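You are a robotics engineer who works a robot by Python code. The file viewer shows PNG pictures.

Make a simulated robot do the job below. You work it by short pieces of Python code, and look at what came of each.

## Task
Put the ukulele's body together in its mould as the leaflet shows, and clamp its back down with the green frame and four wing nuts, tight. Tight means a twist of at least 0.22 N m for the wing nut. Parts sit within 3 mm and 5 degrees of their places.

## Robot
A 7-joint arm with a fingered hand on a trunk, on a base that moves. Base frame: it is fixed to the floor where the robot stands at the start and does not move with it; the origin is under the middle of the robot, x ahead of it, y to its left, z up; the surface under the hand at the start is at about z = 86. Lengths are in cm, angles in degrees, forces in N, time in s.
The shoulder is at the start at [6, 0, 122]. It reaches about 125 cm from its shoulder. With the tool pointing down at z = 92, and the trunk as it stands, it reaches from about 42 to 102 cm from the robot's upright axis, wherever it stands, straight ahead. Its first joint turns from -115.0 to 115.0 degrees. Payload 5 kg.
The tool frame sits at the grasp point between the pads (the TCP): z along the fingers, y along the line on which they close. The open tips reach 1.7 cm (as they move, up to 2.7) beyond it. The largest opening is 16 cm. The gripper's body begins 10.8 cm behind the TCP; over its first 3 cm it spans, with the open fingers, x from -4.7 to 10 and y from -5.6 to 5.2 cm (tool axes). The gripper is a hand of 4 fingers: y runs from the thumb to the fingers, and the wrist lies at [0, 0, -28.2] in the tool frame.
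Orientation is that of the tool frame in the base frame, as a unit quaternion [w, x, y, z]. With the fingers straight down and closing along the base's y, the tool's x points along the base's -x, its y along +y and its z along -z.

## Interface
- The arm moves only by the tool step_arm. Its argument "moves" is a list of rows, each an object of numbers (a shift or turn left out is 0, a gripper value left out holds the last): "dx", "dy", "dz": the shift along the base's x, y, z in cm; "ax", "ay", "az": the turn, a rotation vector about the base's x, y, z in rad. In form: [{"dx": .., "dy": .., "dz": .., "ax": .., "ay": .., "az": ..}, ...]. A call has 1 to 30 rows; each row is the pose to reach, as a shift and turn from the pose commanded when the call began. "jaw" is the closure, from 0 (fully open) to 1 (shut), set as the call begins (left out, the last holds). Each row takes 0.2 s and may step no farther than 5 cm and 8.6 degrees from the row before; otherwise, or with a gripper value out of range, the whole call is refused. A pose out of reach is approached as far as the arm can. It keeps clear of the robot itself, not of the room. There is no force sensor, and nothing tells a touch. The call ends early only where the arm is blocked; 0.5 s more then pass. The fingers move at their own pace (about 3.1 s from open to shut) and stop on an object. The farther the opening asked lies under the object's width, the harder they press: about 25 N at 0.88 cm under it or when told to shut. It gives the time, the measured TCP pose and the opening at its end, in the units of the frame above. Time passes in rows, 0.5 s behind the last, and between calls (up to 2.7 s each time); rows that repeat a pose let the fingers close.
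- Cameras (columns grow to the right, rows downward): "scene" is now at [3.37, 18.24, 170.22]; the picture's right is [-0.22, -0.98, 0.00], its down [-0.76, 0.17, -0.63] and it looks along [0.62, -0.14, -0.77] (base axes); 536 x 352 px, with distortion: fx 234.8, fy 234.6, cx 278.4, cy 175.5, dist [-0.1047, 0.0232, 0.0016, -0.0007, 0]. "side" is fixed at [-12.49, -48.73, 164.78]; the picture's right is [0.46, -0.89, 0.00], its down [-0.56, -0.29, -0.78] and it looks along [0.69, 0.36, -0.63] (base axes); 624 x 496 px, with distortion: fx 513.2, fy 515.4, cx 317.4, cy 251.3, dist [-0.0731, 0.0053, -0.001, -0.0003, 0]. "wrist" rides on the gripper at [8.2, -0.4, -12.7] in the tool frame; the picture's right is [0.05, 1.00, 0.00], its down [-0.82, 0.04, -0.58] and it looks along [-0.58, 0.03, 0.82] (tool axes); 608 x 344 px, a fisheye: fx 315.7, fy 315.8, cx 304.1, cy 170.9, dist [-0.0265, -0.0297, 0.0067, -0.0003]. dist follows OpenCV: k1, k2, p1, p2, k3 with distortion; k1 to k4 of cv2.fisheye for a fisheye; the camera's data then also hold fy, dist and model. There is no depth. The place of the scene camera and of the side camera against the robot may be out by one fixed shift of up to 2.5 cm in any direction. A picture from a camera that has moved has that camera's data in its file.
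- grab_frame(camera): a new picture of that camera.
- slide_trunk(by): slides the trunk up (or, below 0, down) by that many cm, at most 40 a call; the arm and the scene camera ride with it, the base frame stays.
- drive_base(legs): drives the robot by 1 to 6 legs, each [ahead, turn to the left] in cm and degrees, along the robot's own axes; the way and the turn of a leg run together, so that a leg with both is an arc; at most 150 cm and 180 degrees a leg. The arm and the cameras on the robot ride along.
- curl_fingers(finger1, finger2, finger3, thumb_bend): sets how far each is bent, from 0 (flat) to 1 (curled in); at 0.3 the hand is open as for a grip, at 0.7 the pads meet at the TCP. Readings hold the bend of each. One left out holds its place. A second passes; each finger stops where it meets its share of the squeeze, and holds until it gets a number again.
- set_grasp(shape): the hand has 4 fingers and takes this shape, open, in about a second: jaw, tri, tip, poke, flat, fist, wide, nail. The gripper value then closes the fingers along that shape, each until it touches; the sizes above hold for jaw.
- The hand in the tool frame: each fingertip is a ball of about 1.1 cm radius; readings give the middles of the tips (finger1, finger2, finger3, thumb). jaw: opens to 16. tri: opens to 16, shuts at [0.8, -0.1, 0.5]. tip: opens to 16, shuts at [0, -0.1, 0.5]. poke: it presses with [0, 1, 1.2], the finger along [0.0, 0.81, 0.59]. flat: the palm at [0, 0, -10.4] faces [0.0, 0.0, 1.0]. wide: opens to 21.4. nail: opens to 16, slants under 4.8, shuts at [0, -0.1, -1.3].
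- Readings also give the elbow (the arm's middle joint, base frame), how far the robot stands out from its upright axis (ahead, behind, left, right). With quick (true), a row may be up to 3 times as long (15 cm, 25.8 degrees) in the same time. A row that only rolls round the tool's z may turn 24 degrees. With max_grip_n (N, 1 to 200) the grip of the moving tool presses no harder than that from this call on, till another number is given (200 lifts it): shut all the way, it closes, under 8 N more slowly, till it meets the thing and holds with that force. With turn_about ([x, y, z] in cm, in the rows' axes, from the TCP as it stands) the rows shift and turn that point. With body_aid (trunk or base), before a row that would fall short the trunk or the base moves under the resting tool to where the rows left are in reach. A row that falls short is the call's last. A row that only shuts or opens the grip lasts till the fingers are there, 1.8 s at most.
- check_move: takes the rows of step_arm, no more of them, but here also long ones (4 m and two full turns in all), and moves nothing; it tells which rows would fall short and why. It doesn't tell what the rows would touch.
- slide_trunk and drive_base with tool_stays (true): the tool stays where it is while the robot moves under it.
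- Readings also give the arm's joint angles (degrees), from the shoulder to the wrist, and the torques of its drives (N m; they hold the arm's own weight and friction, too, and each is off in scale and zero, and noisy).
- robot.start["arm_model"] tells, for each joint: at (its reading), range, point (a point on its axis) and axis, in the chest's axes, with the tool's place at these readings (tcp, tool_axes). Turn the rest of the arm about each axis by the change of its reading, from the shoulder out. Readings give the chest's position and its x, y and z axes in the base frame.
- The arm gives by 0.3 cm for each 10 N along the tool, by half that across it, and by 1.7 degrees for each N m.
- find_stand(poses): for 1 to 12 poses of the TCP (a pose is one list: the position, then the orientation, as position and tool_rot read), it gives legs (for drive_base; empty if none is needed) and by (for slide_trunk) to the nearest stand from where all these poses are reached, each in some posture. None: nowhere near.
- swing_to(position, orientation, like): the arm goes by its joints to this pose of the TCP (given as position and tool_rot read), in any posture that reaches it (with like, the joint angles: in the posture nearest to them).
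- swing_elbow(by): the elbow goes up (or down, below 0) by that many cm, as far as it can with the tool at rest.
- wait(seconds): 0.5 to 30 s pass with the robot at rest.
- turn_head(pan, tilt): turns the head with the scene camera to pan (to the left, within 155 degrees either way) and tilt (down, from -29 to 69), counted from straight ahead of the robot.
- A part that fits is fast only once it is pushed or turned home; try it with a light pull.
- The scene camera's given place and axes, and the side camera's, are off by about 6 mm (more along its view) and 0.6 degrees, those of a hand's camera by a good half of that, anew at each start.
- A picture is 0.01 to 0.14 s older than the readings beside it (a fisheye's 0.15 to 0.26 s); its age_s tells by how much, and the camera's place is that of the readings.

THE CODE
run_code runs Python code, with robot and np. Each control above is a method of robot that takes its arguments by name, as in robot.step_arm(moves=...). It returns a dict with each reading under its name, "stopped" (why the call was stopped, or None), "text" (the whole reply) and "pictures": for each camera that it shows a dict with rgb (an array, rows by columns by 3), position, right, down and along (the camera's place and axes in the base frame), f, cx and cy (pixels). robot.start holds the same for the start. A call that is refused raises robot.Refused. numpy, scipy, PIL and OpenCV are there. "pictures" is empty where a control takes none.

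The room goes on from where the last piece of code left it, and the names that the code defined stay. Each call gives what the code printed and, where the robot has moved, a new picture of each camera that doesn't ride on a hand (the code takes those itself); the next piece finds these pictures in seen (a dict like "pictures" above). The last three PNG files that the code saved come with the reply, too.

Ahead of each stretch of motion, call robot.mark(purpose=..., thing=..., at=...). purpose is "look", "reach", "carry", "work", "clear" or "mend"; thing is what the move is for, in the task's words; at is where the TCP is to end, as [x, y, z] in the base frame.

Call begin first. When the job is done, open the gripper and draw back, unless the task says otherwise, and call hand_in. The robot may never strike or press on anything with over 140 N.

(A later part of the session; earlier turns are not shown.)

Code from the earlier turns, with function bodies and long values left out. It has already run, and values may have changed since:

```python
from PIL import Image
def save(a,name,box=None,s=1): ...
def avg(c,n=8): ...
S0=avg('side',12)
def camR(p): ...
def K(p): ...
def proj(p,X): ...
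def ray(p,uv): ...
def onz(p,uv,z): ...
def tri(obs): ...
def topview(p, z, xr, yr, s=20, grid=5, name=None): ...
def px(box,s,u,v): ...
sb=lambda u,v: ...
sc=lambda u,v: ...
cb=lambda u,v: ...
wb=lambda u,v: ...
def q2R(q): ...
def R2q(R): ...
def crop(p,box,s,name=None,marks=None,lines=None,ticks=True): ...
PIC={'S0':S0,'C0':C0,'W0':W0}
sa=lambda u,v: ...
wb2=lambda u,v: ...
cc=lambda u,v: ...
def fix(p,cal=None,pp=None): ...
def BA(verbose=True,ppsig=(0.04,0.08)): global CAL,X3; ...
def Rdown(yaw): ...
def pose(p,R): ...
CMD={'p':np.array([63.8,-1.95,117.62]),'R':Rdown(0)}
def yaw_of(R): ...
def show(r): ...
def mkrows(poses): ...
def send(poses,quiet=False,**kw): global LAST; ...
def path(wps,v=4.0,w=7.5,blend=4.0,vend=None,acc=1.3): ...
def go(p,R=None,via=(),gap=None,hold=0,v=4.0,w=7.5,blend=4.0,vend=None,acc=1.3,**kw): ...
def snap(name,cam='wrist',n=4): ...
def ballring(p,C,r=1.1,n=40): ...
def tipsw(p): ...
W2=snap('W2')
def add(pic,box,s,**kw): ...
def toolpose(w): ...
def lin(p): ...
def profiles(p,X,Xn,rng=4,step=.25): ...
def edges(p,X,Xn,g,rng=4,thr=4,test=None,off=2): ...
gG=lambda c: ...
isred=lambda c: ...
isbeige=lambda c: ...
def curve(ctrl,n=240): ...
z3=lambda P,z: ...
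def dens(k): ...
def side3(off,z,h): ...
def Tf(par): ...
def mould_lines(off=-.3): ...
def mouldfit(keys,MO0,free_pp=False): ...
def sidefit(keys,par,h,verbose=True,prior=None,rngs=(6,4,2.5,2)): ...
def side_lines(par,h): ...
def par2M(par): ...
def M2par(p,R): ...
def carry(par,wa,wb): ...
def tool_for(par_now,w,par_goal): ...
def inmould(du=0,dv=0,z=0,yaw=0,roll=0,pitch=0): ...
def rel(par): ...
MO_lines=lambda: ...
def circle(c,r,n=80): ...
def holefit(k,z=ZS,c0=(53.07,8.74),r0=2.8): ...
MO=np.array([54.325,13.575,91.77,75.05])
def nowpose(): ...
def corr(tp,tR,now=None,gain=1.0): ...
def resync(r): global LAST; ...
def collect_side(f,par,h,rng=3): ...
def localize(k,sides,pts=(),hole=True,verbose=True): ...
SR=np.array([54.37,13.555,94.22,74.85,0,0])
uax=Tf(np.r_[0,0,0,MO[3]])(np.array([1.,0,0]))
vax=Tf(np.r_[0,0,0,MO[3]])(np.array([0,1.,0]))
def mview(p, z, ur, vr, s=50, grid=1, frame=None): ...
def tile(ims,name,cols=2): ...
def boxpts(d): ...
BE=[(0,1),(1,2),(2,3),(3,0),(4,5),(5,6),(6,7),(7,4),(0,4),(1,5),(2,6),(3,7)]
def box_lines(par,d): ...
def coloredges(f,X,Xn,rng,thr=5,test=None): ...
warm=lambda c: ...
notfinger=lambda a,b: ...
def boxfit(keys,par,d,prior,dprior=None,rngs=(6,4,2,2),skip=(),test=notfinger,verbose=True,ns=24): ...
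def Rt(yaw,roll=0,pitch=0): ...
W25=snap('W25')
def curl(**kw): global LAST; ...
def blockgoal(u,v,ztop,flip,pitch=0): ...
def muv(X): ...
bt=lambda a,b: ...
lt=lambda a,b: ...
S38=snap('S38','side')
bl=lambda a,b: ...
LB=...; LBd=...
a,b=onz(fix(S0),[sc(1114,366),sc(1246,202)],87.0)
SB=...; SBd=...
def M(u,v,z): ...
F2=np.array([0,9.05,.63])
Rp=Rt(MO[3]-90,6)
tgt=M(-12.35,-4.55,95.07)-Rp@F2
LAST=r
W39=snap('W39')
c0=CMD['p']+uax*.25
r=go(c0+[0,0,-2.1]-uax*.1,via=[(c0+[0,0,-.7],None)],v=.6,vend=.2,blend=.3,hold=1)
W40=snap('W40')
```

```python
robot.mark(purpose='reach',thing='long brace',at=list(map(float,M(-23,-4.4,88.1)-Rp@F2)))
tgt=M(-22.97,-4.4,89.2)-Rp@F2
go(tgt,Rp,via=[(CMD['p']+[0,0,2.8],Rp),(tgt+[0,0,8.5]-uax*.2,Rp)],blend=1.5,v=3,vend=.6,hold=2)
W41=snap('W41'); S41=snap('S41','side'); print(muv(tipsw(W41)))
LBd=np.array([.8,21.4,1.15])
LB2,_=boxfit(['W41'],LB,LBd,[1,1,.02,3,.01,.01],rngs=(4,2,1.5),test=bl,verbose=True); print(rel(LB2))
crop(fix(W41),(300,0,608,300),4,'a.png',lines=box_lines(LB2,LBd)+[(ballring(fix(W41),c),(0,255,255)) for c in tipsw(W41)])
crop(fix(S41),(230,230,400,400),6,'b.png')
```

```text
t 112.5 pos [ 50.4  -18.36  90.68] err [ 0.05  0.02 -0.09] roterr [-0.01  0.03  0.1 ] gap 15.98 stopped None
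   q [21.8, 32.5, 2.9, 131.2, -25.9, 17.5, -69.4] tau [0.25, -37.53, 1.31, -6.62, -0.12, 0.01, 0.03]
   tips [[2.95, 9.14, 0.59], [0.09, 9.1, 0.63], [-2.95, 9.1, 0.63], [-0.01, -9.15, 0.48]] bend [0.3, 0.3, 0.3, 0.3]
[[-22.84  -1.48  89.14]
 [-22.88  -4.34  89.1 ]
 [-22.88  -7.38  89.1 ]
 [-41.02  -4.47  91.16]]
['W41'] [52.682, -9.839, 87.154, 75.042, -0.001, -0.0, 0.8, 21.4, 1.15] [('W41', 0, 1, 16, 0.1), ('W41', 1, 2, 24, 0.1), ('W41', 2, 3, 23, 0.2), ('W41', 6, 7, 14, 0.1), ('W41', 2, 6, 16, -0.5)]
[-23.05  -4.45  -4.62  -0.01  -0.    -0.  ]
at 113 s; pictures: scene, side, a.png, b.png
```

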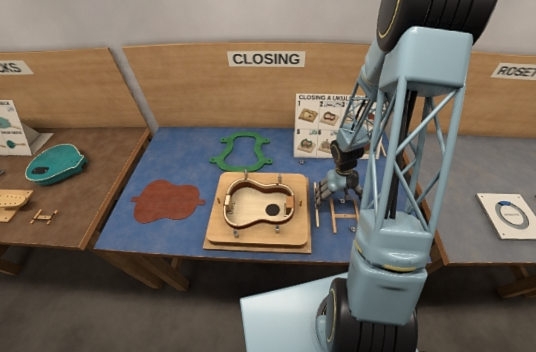

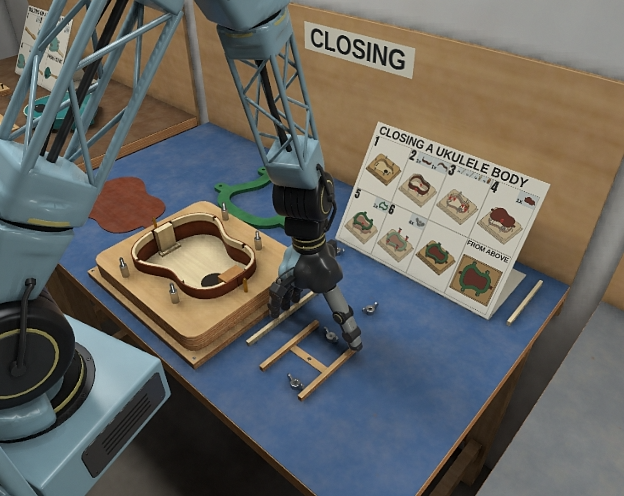

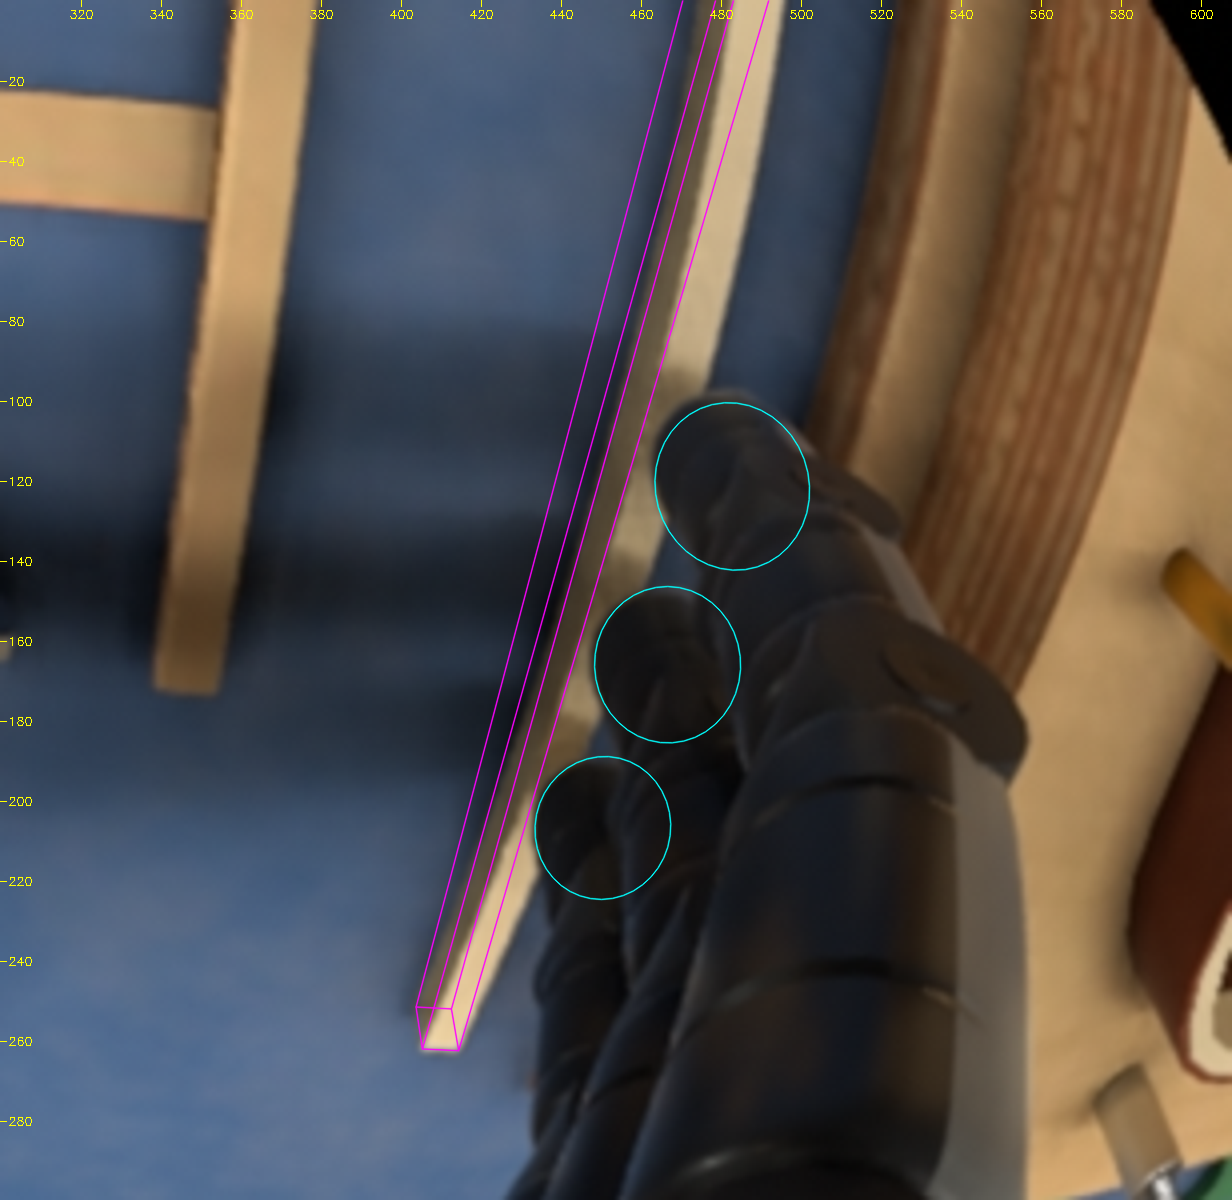

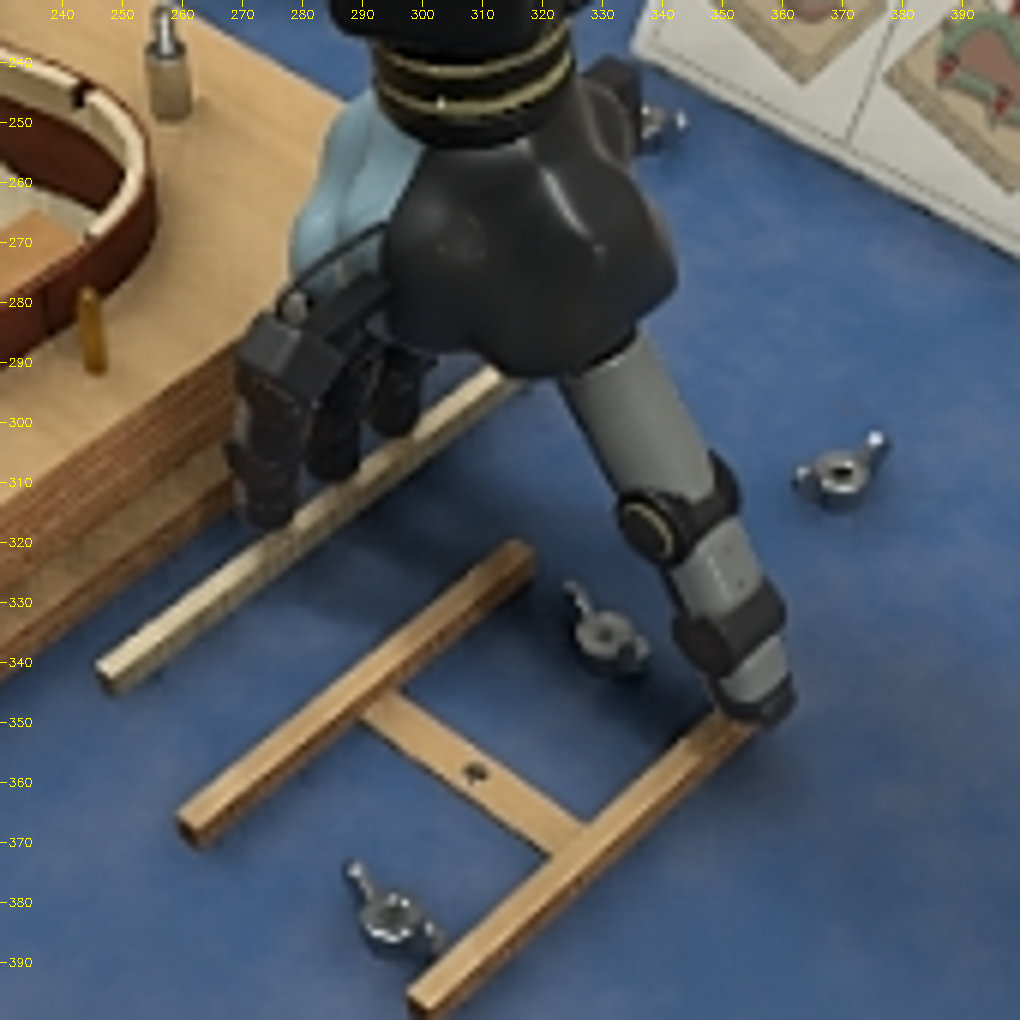

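```python
def box_lines(par,d):
    P=Tf(par)(boxpts(d)); t=np.linspace(0,1,25)[:,None]; return [(P[a]*(1-t)+P[b]*t,(255,0,255)) for a,b in BE]
robot.mark(purpose='work',thing='long brace',at=list(map(float,M(-26.4,-15.4,88.0)-Rp@F2)))
c0=CMD['p']-uax*.25+[0,0,-1.22]
r=go(c0,v=.6,vend=.25)
if r['position'][2]-CMD['p'][2]<.4:
    r=go(c0-uax*3.4-vax*11,v=1.3,acc=.4,hold=1)
W42=snap('W42'); S42=snap('S42','side'); print(muv(tipsw(W42)))
g=LB2.copy(); g[:3]+=-uax*3.4-vax*11
crop(fix(W42),(300,0,608,300),4,'a.png',lines=box_lines(g,LBd))
crop(fix(S42),(230,230,400,400),6,'b.png',lines=box_lines(g,LBd))
```

```text
t 113.7 pos [ 50.35 -18.69  89.73] err [ 0.07 -0.06  0.18] roterr [ 0.32 -0.12  0.23] gap 15.98 stopped None
   q [22.2, 33.9, 2.7, 131.1, -26.3, 16.1, -69.6] tau [0.88, -35.58, 1.78, -5.81, -0.02, -0.08, 0.07]
   tips [[2.95, 9.14, 0.59], [0.09, 9.1, 0.63], [-2.95, 9.1, 0.63], [-0.01, -9.15, 0.48]] bend [0.3, 0.3, 0.3, 0.3]
t 116.6 pos [ 59.92 -24.78  89.58] err [-0.11 -0.03  0.03] roterr [-0.12  0.04  0.1 ] gap 16.01 stopped None
   q [27.0, 40.1, 5.9, 115.0, -22.7, 26.2, -76.8] tau [0.24, -43.99, 1.91, -8.25, -0.14, -0.17, -0.04]
   tips [[2.95, 9.03, 0.71], [0.09, 9.1, 0.63], [-2.95, 9.09, 0.75], [0.02, -9.4, 0.48]] bend [0.3, 0.3, 0.3, 0.3]
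[[-26.72 -12.33  87.91]
 [-26.63 -15.19  87.98]
 [-26.65 -18.23  87.86]
 [-45.01 -15.3   90.11]]
at 117 s; pictures: scene, side, a.png, b.png
```

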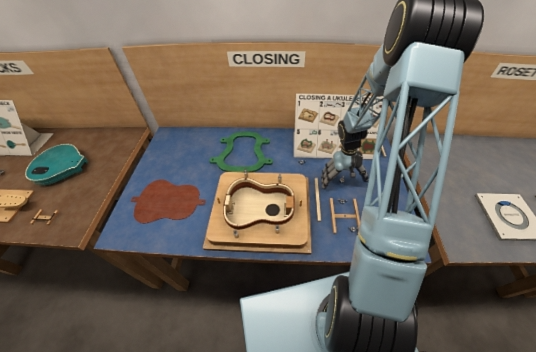

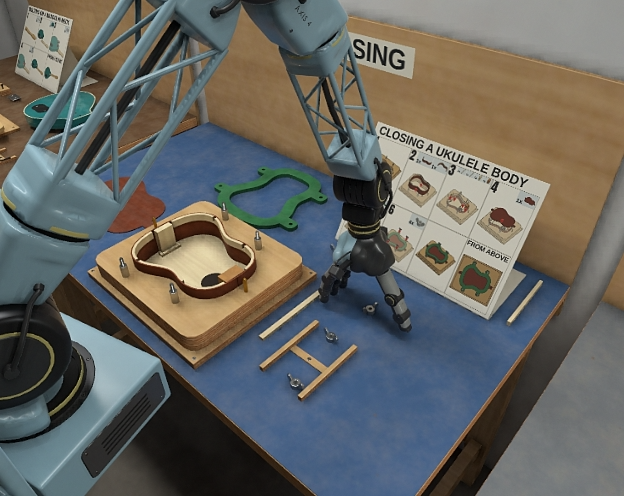

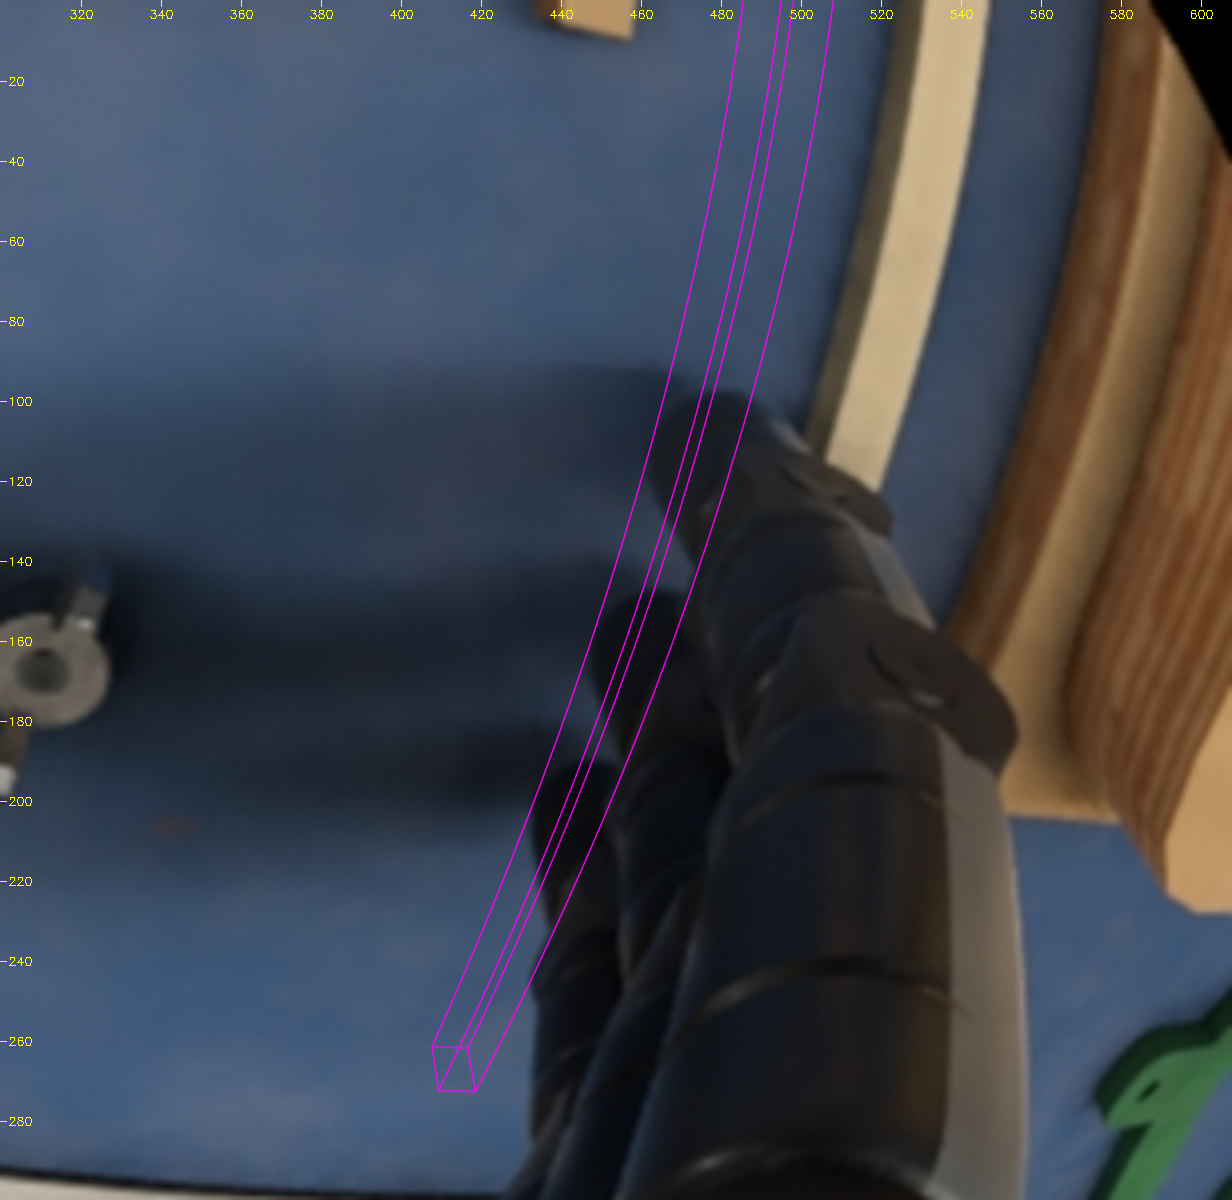

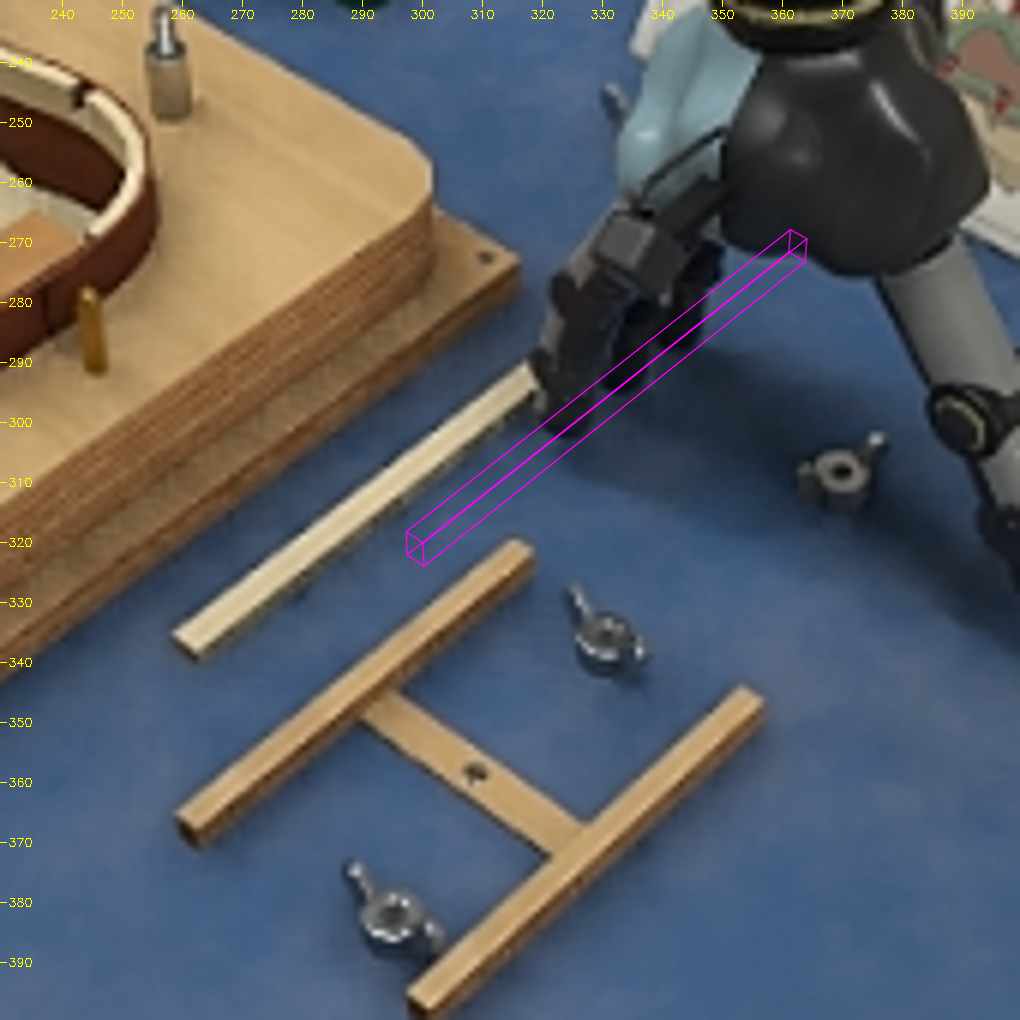

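```python
e=onz(fix(S42),px((230,230),6,185,640),86.83); print(muv(e))
g=np.r_[M(-24.2,-6.6,86.83),75,0,0]
LF,LFd=boxfit(['W42','S42'],g,[1.15,21.4,.8],[1,1,.05,3,.01,.01],[.3,.01,.1],rngs=(8,5,2,1.5),test=bl); print(rel(LF),LFd)
print(muv(Tf(LF)(boxpts(LFd)))[:4])
tile([crop(fix(W42),(440,0,608,200),4,lines=box_lines(LF,LFd)),crop(fix(S42),(250,270,340,350),9,lines=box_lines(LF,LFd))],'a.png')
```

```text
[-23.79   3.58  86.83]
['W42', 'S42'] [54.989, -11.148, 86.836, 75.568, -0.0, -0.0, 1.157, 21.4, 0.035] [('W42', 0, 1, 10, 0.5), ('W42', 2, 3, 9, 0.1), ('W42', 6, 7, 9, -0.3), ('S42', 0, 1, 21, -0.2), ('S42', 2, 3, 20, 0.4), ('S42', 3, 0, 20, 0.0), ('S42', 6, 7, 20, 0.3), ('S42', 7, 4, 21, -0.1), ('S42', 0, 4, 24, 0.5), ('S42', 3, 7, 24, -0.5)]
[-23.71  -7.02  -4.93   0.52  -0.    -0.  ] [ 1.16 21.4   0.04]
[[-23.23   3.69  86.84]
 [-23.04 -17.71  86.84]
 [-24.2  -17.72  86.84]
 [-24.39   3.67  86.84]]
at 117 s; pictures: a.png
```

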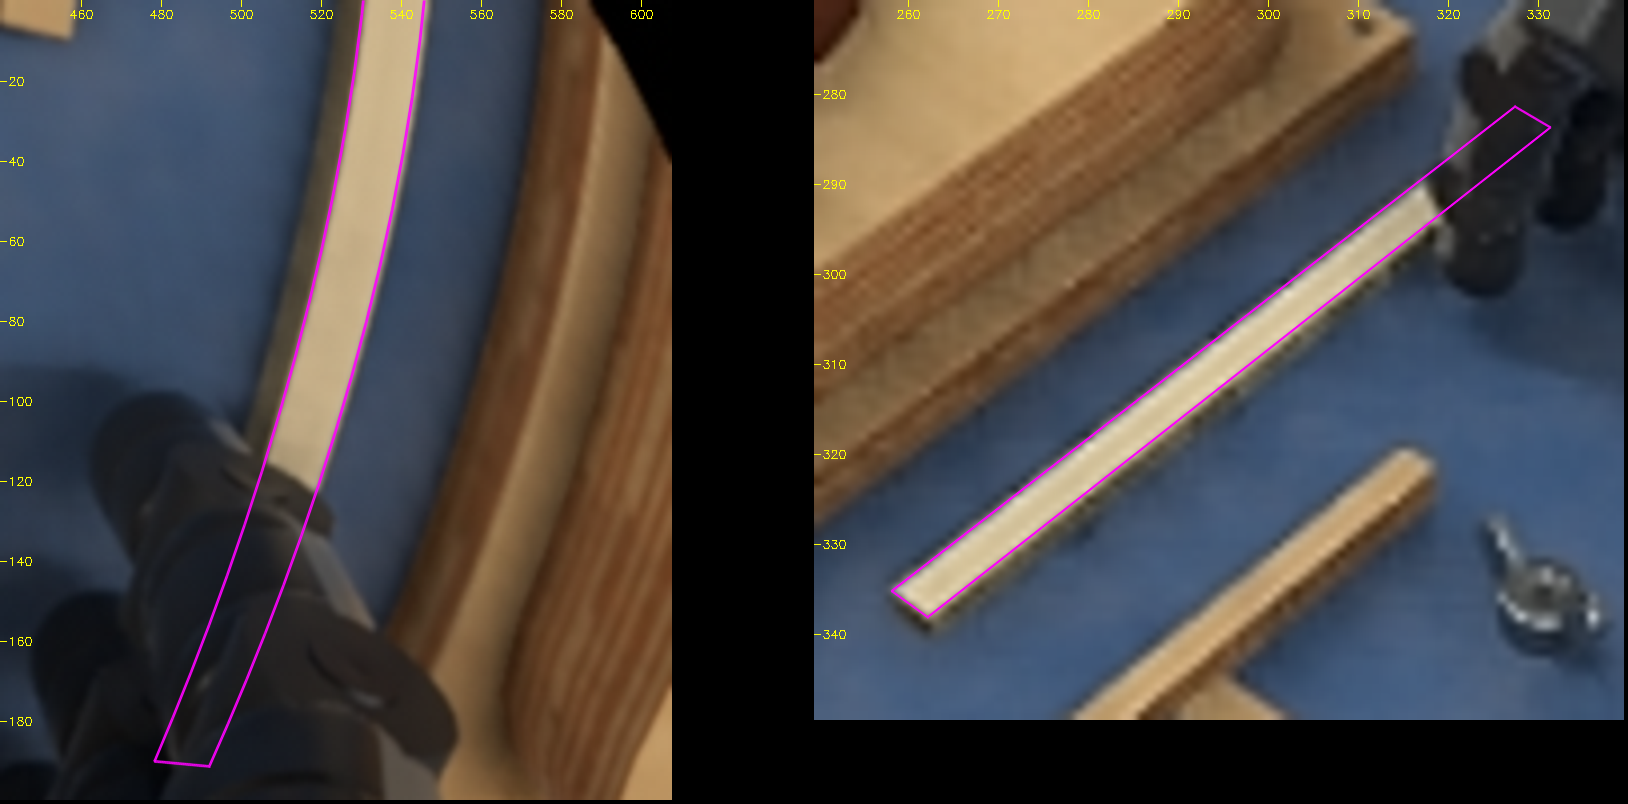

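```python
robot.mark(purpose='mend',thing='long brace',at=list(map(float,M(-28,-22.3,87.7)-Rp@F2)))
cur=muv(np.mean(tipsw(W42)[:3],0)); print(cur)
c0=M(-23.72,-10,87.66)-Rp@F2
r=go(c0,via=[(CMD['p']+[0,0,1.2],None),(c0+[0,0,1.4],None)],v=1.8,vend=.25,blend=.6,hold=0)
print(muv(np.array(r['position'])+np.array(r['fingertips'])@q2R(r['tool_rot']).T))
r=go(c0-uax*1.0-vax*3,v=1.0,acc=.4)
W43=snap('W43'); S43=snap('S43','side'); print(muv(tipsw(W43)))
g=LF.copy(); g[:3]+=-uax*1.0-vax*3; LFd=np.array([1.15,21.4,.8])
tile([crop(fix(W43),(380,0,608,300),3,lines=box_lines(g,LFd)),crop(fix(S43),(250,240,370,350),7,lines=box_lines(g,LFd))],'a.png')
```

```text
[-26.67 -15.25  87.92]
t 119.1 pos [ 55.56 -20.45  89.23] err [-0.   0.1 -0. ] roterr [ 0.09 -0.11 -0.01] gap 16.01 stopped None
   q [23.3, 37.1, 4.2, 123.2, -23.8, 20.9, -72.5] tau [0.54, -37.89, 1.58, -6.58, -0.13, -0.04, 0.0]
   tips [[2.95, 9.03, 0.71], [0.09, 9.1, 0.63], [-2.95, 9.09, 0.75], [0.02, -9.4, 0.48]] bend [0.3, 0.3, 0.3, 0.3]
[[-23.64  -7.02  87.59]
 [-23.57  -9.88  87.67]
 [-23.59 -12.92  87.56]
 [-41.95  -9.95  89.72]]
t 120.8 pos [ 58.04 -22.39  89.41] err [-0.16 -0.1   0.18] roterr [ 0.2  -0.11  0.11] gap 15.91 stopped None
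   q [25.0, 38.9, 5.4, 118.7, -23.3, 23.7, -74.3] tau [0.37, -41.96, 1.23, -8.14, -0.2, -0.06, 0.0]
   tips [[2.98, 9.1, 0.57], [0.06, 9.01, 0.58], [-3.05, 9.02, 0.64], [0.02, -9.4, 0.48]] bend [0.3, 0.3, 0.3, 0.3]
[[-24.8   -9.87  87.92]
 [-24.88 -12.79  87.93]
 [-24.87 -15.9   87.87]
 [-43.19 -12.86  89.88]]
at 121 s; pictures: scene, side, a.png
```

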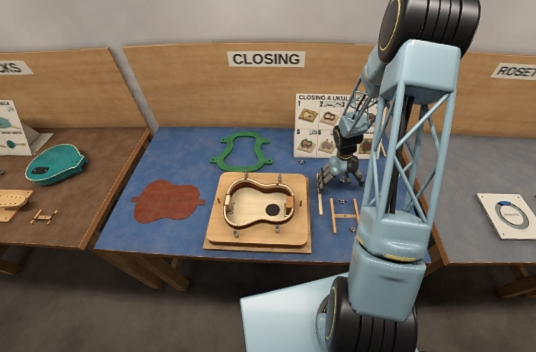

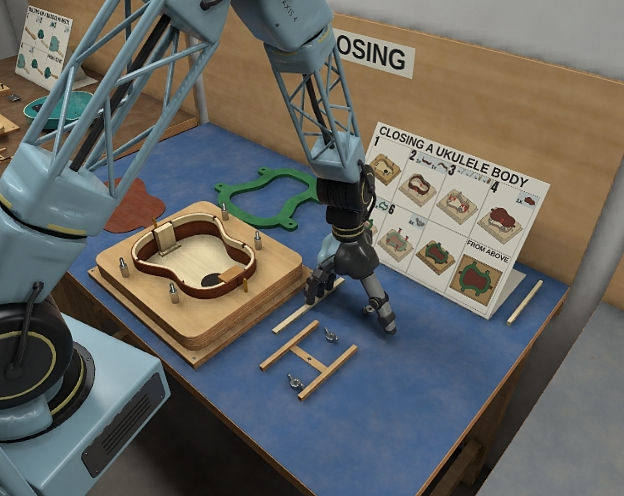

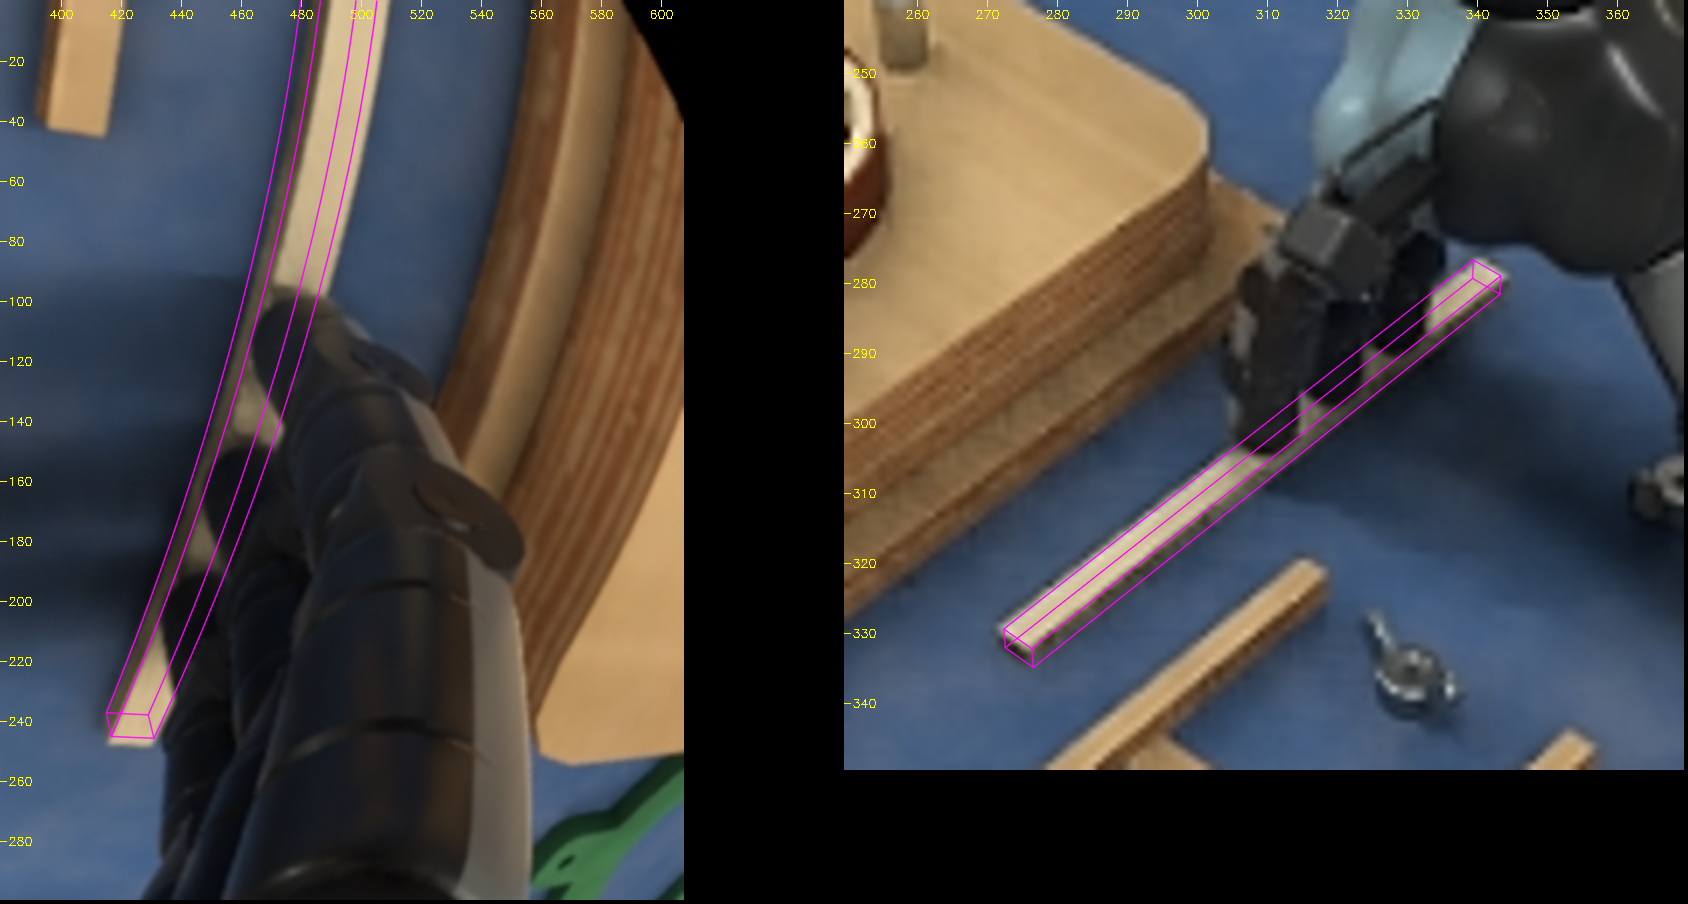

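```python
r=go(CMD['p']-uax*3.1-vax*9.0+[0,0,.03],v=1.3,acc=.4,hold=1)
W44=snap('W44'); S44=snap('S44','side'); print(muv(tipsw(W44)))
g[:3]+=-uax*3.0-vax*9.0
LF2,_=boxfit(['W44','S44'],g,LFd,[1,1,.02,3,.01,.01],rngs=(6,4,2,1.5),test=bl); print(rel(LF2))
tile([crop(fix(W44),(380,0,608,300),3,lines=box_lines(LF2,LFd)),crop(fix(S44),(280,230,400,340),7,lines=box_lines(LF2,LFd))],'a.png')
```

```text
t 123.3 pos [ 66.22 -27.64  89.19] err [ 0.12 -0.03 -0.07] roterr [0.12 0.13 0.09] gap 15.95 stopped None
   q [28.5, 44.9, 8.0, 104.3, -22.1, 32.2, -78.9] tau [0.43, -49.97, 2.39, -9.52, -0.2, -0.11, 0.03]
   tips [[2.98, 9.1, 0.57], [0.06, 9.01, 0.58], [-2.99, 8.98, 0.77], [0.02, -9.4, 0.48]] bend [0.3, 0.3, 0.3, 0.3]
[[-27.76 -19.13  87.69]
 [-27.85 -22.05  87.68]
 [-27.89 -25.1   87.49]
 [-46.15 -22.12  89.68]]
['W44', 'S44'] [64.935, -17.59, 86.835, 75.17, -0.0, -0.0, 1.15, 21.4, 0.8] [('W44', 0, 1, 8, 0.1), ('S44', 0, 1, 12, -0.4), ('S44', 3, 0, 9, -0.2), ('S44', 0, 4, 17, -0.2)]
[-27.37 -18.29  -4.93   0.12  -0.    -0.  ]
at 123 s; pictures: scene, side, a.png
```

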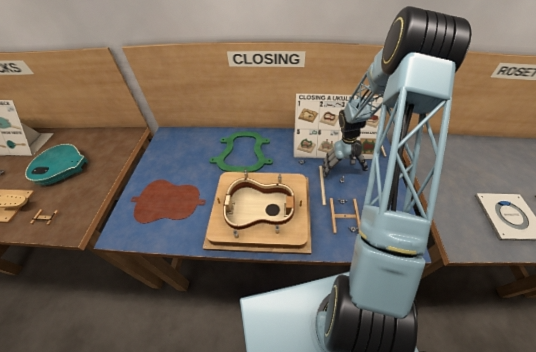

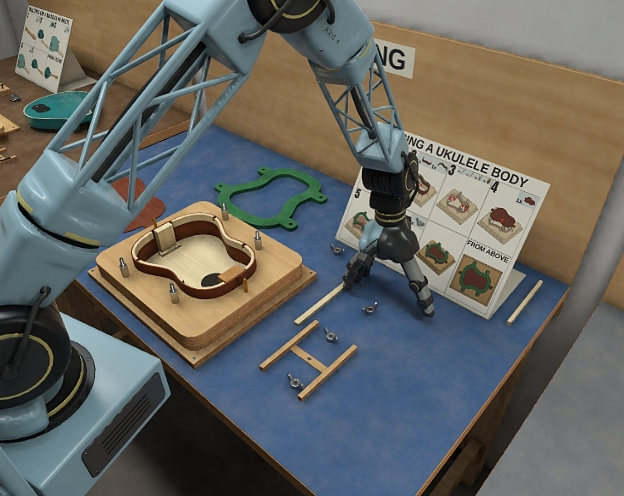

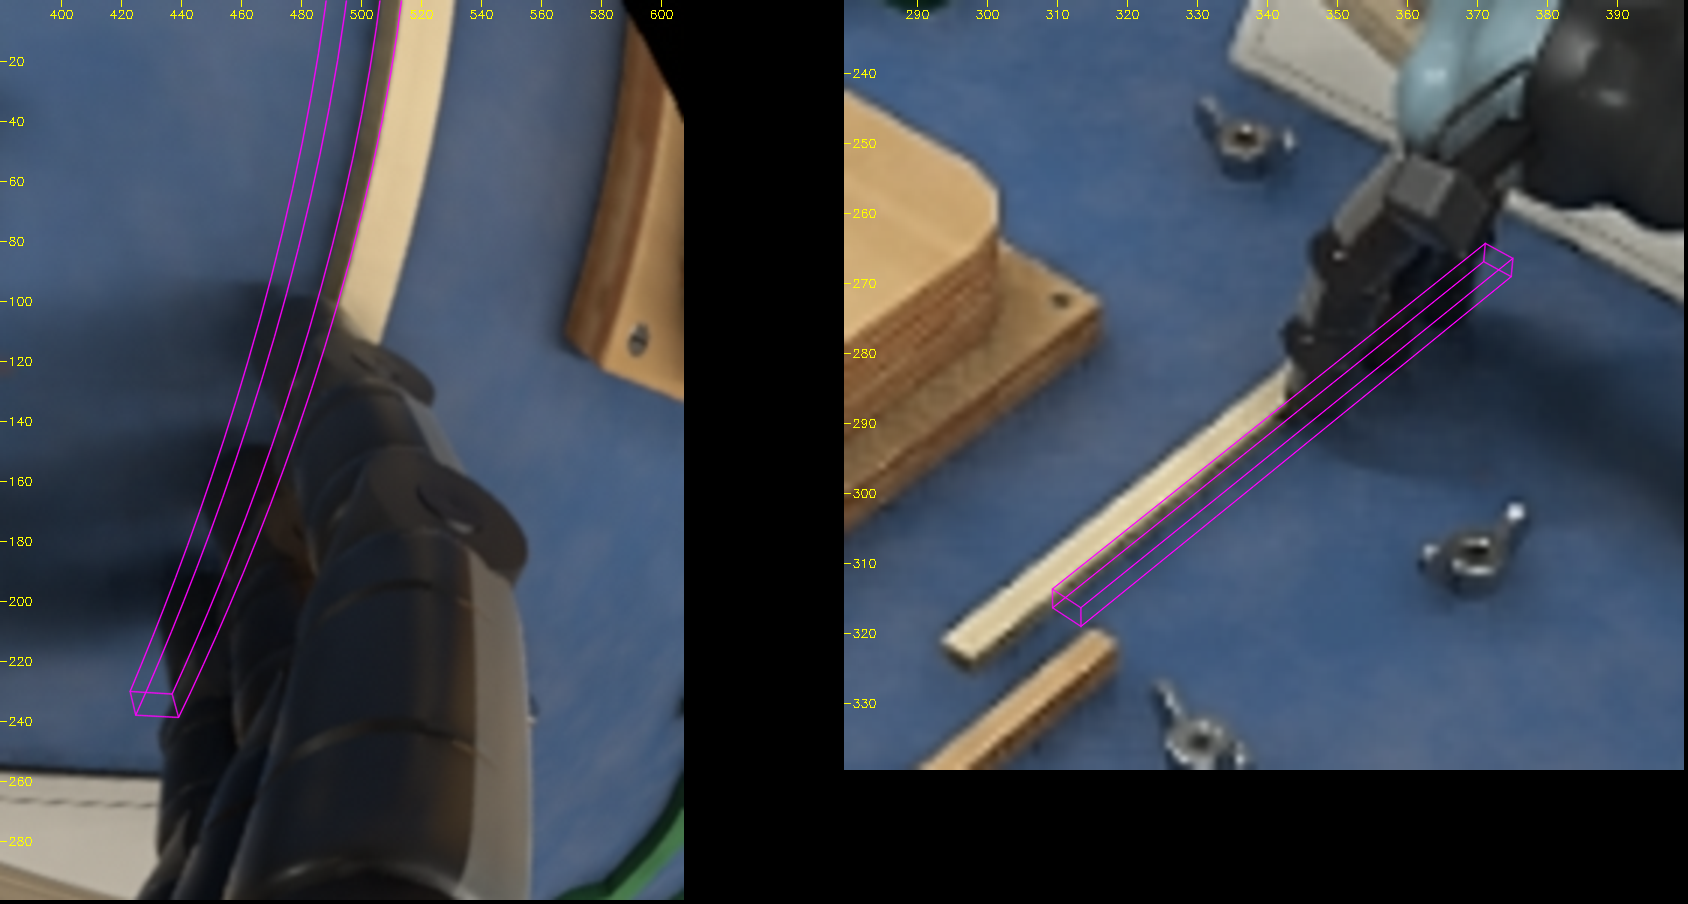

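```python
import inspect
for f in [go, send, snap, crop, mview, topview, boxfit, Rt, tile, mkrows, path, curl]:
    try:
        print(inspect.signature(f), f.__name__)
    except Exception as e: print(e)
snap('c0','wrist'); snap('c0s','side'); snap('c0c','scene')
from PIL import Image
Image.fromarray(PIC['c0']['rgb']).resize((1216,688),Image.LANCZOS).save('a.png')
Image.fromarray(PIC['c0s']['rgb']).resize((1248,992),Image.LANCZOS).save('b.png')
Image.fromarray(PIC['c0c']['rgb']).resize((1608,1056),Image.LANCZOS).save('c.png')
print(CMD, LAST.get('text'))
```

```text
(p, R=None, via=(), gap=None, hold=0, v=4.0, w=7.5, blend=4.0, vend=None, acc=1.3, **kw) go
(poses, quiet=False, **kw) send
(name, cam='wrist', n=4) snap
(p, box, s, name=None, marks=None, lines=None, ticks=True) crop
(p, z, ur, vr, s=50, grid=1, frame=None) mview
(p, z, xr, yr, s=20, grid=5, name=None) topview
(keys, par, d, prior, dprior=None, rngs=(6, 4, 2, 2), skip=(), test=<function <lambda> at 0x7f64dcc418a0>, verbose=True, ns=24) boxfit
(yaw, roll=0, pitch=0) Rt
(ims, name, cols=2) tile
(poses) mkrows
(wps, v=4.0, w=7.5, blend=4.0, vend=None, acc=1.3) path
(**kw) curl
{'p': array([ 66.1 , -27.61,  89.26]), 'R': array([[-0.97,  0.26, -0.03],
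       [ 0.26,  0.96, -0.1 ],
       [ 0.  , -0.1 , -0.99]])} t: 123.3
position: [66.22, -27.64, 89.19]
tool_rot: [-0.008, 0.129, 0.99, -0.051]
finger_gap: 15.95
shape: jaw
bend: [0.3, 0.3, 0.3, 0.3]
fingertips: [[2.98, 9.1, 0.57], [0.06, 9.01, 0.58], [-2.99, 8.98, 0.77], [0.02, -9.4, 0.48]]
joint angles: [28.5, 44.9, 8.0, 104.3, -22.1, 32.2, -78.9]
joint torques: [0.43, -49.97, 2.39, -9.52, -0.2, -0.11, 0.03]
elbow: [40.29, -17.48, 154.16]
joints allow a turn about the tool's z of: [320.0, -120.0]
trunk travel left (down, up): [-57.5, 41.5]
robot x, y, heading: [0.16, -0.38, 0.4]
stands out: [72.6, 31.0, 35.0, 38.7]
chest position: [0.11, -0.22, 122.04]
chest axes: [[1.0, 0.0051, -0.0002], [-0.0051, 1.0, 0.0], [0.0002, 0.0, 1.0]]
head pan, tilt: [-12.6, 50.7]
at 123 s; pictures: a.png, b.png, c.png
```

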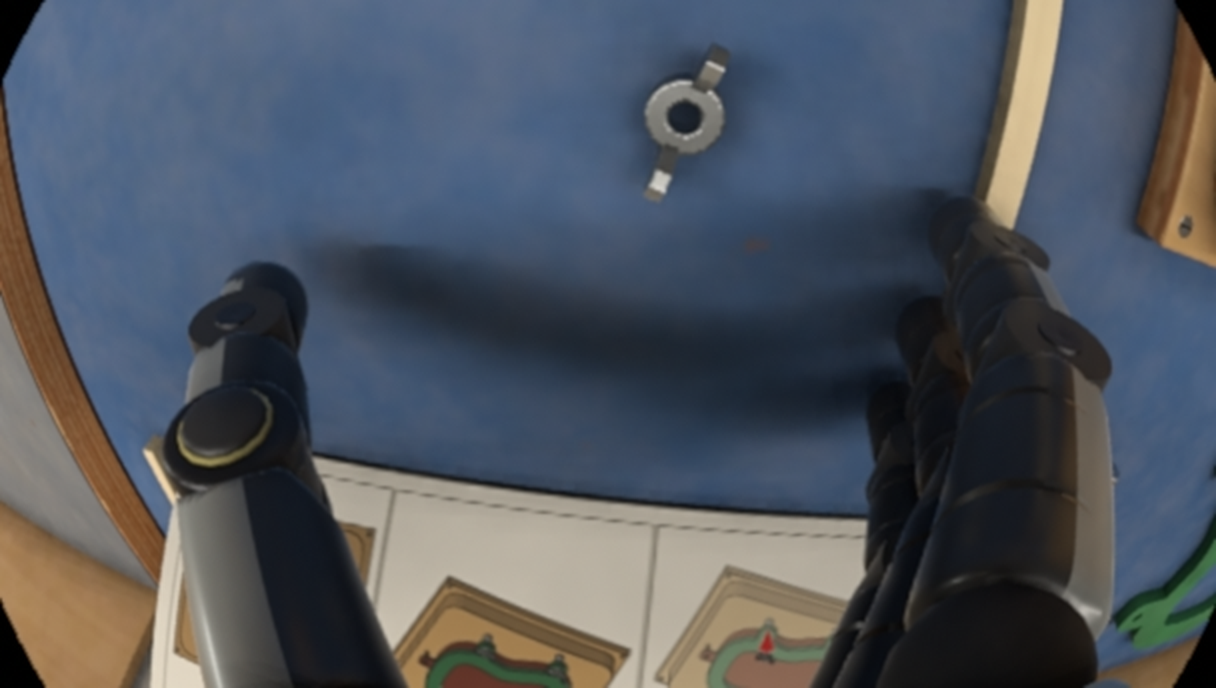

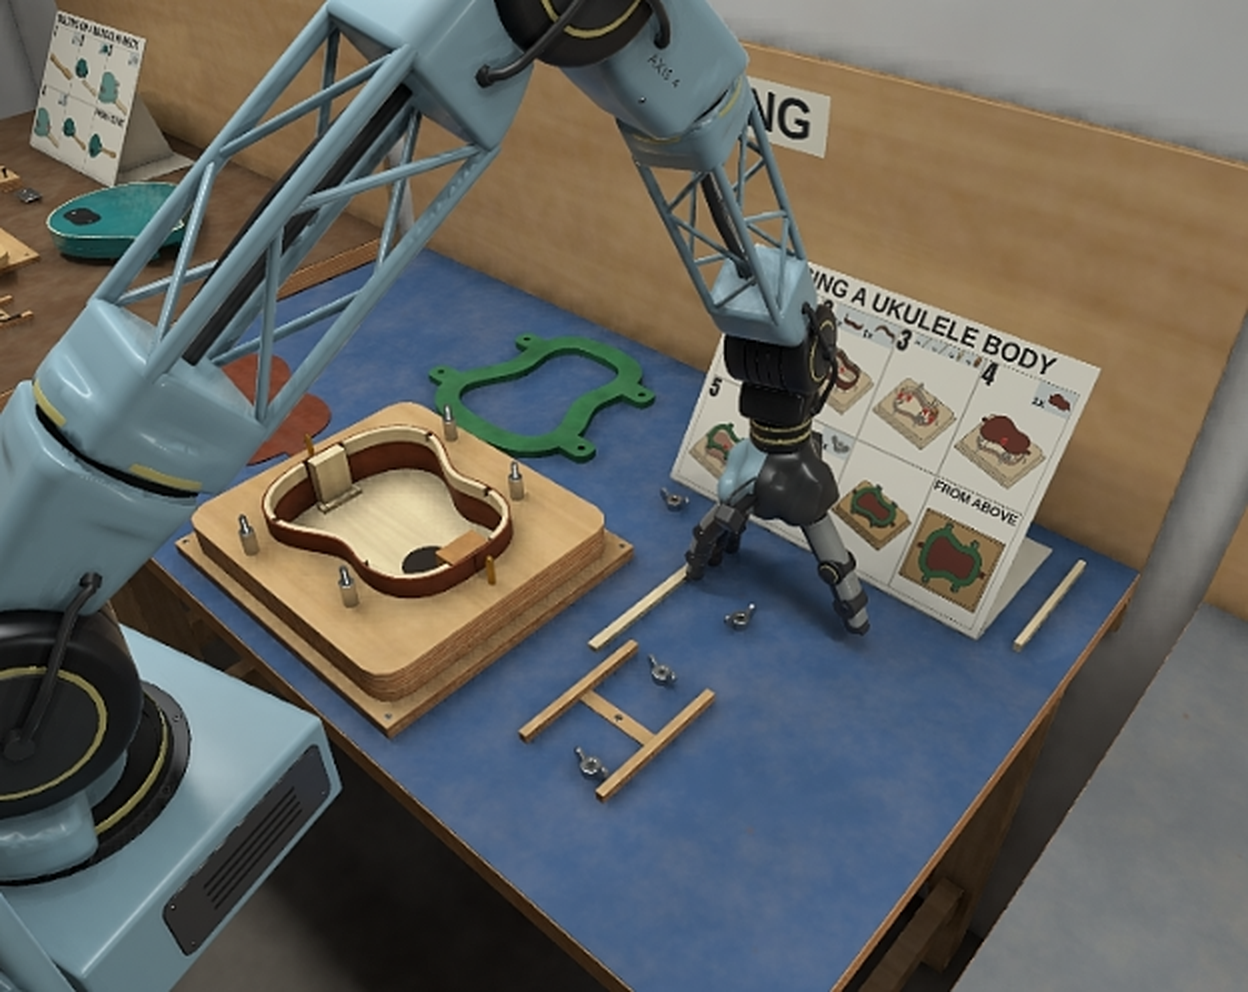

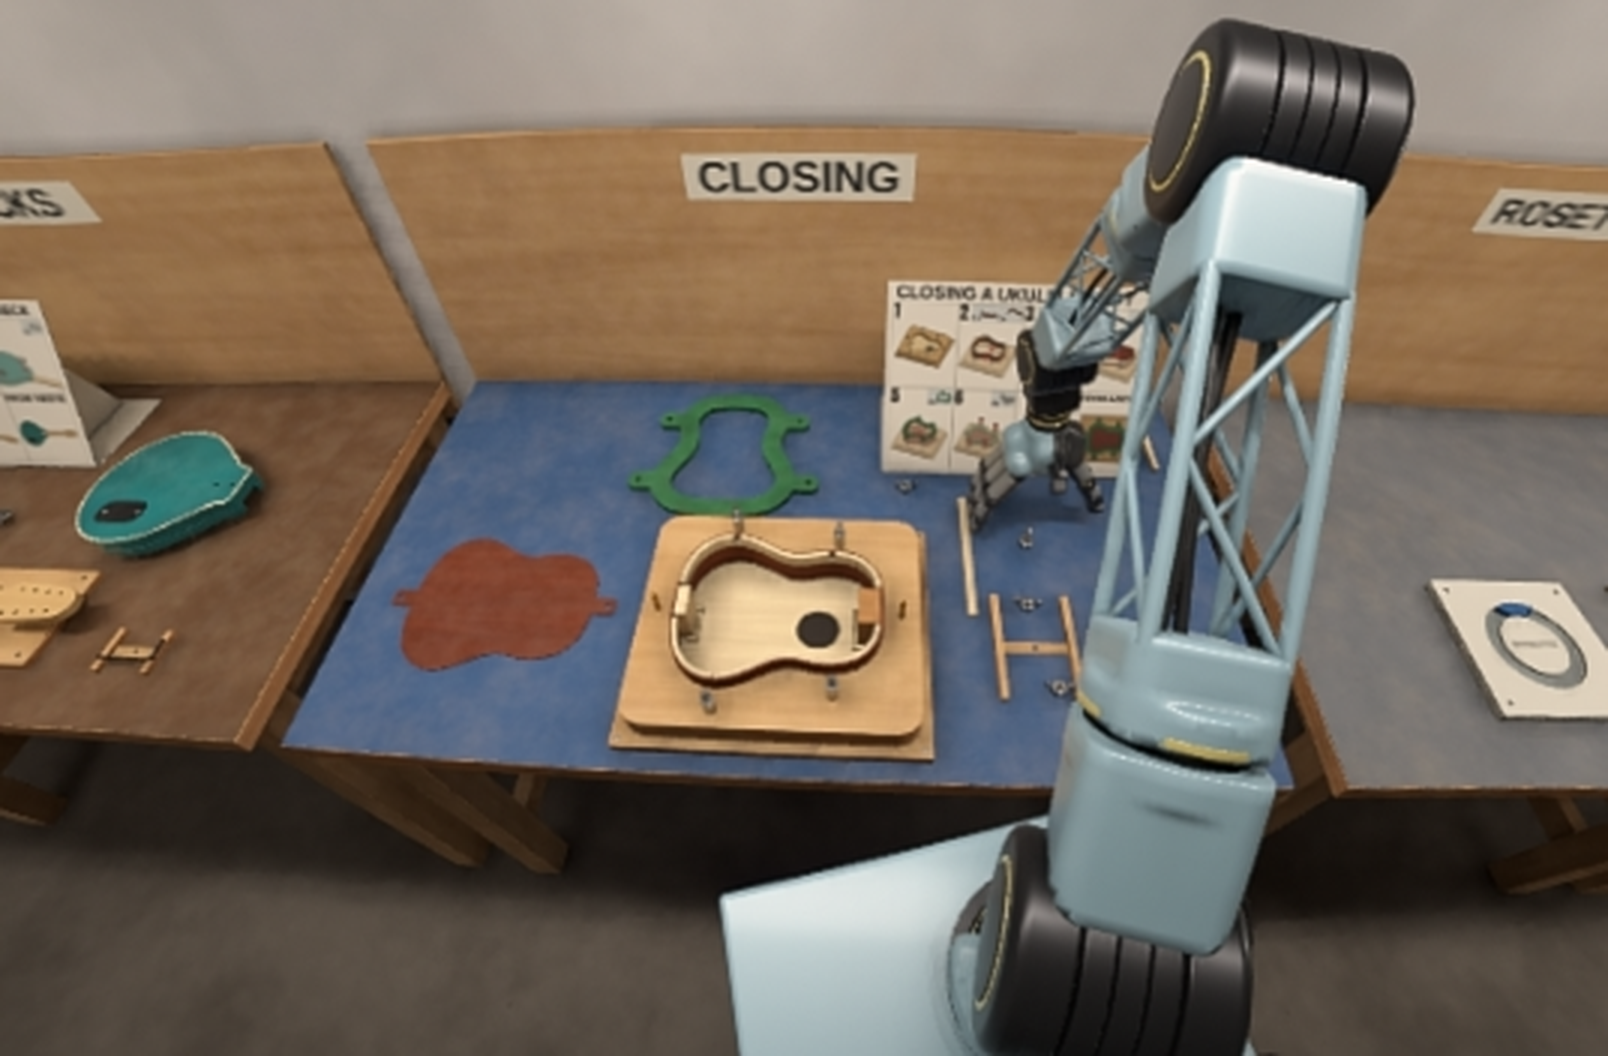

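```python
fs=fix(PIC['c0s']); fc=fix(PIC['c0c']); fw=fix(PIC['c0'])
print(muv(onz(fs,(296.5,321),86.83)), muv(onz(fc,(321,166.5),86.83)), muv(onz(fc,(324.3,204),86.83)), muv(onz(fw,(522,0),86.83)), muv(onz(fw,(500,105),86.83)))
```

```text
[-26.28  -4.28  86.83] [-26.62 -24.95  86.83] [-26.51  -4.05  86.83] [-26.23 -12.11  86.83] [-26.18 -18.41  86.83]
at 123 s; pictures: none, as the robot has not moved
```

```python
p0=M(-26.25,-14.7,86.83); par=np.r_[p0,75.05,0,0]
LF3,_=boxfit(['c0','c0s'],par,LFd,[.5,.5,.01,1,.01,.01],rngs=(4,3,2,2),test=bl)
print(rel(LF3))
L=box_lines(LF3,LFd)
a=crop(fix(PIC['c0']),(440,0,608,150),5,lines=L); b=crop(fix(PIC['c0s']),(280,260,380,335),8,lines=L); c=crop(fix(PIC['c0c']),(300,155,345,215),12,lines=L)
tile([a,b,c],'a.png',cols=2)
```

```text
['c0', 'c0s'] [62.137, -15.63, 86.83, 75.176, 0.0, -0.0, 1.15, 21.4, 0.8] [('c0', 0, 1, 10, 0.4), ('c0', 2, 3, 7, 0.3), ('c0', 6, 7, 7, -0.2), ('c0s', 0, 1, 18, -0.4), ('c0s', 2, 3, 16, 0.5), ('c0s', 7, 4, 22, -0.2), ('c0s', 0, 4, 24, -0.3), ('c0s', 3, 7, 14, 0.1)]
[-26.2  -15.08  -4.94   0.13   0.    -0.  ]
at 123 s; pictures: a.png
```

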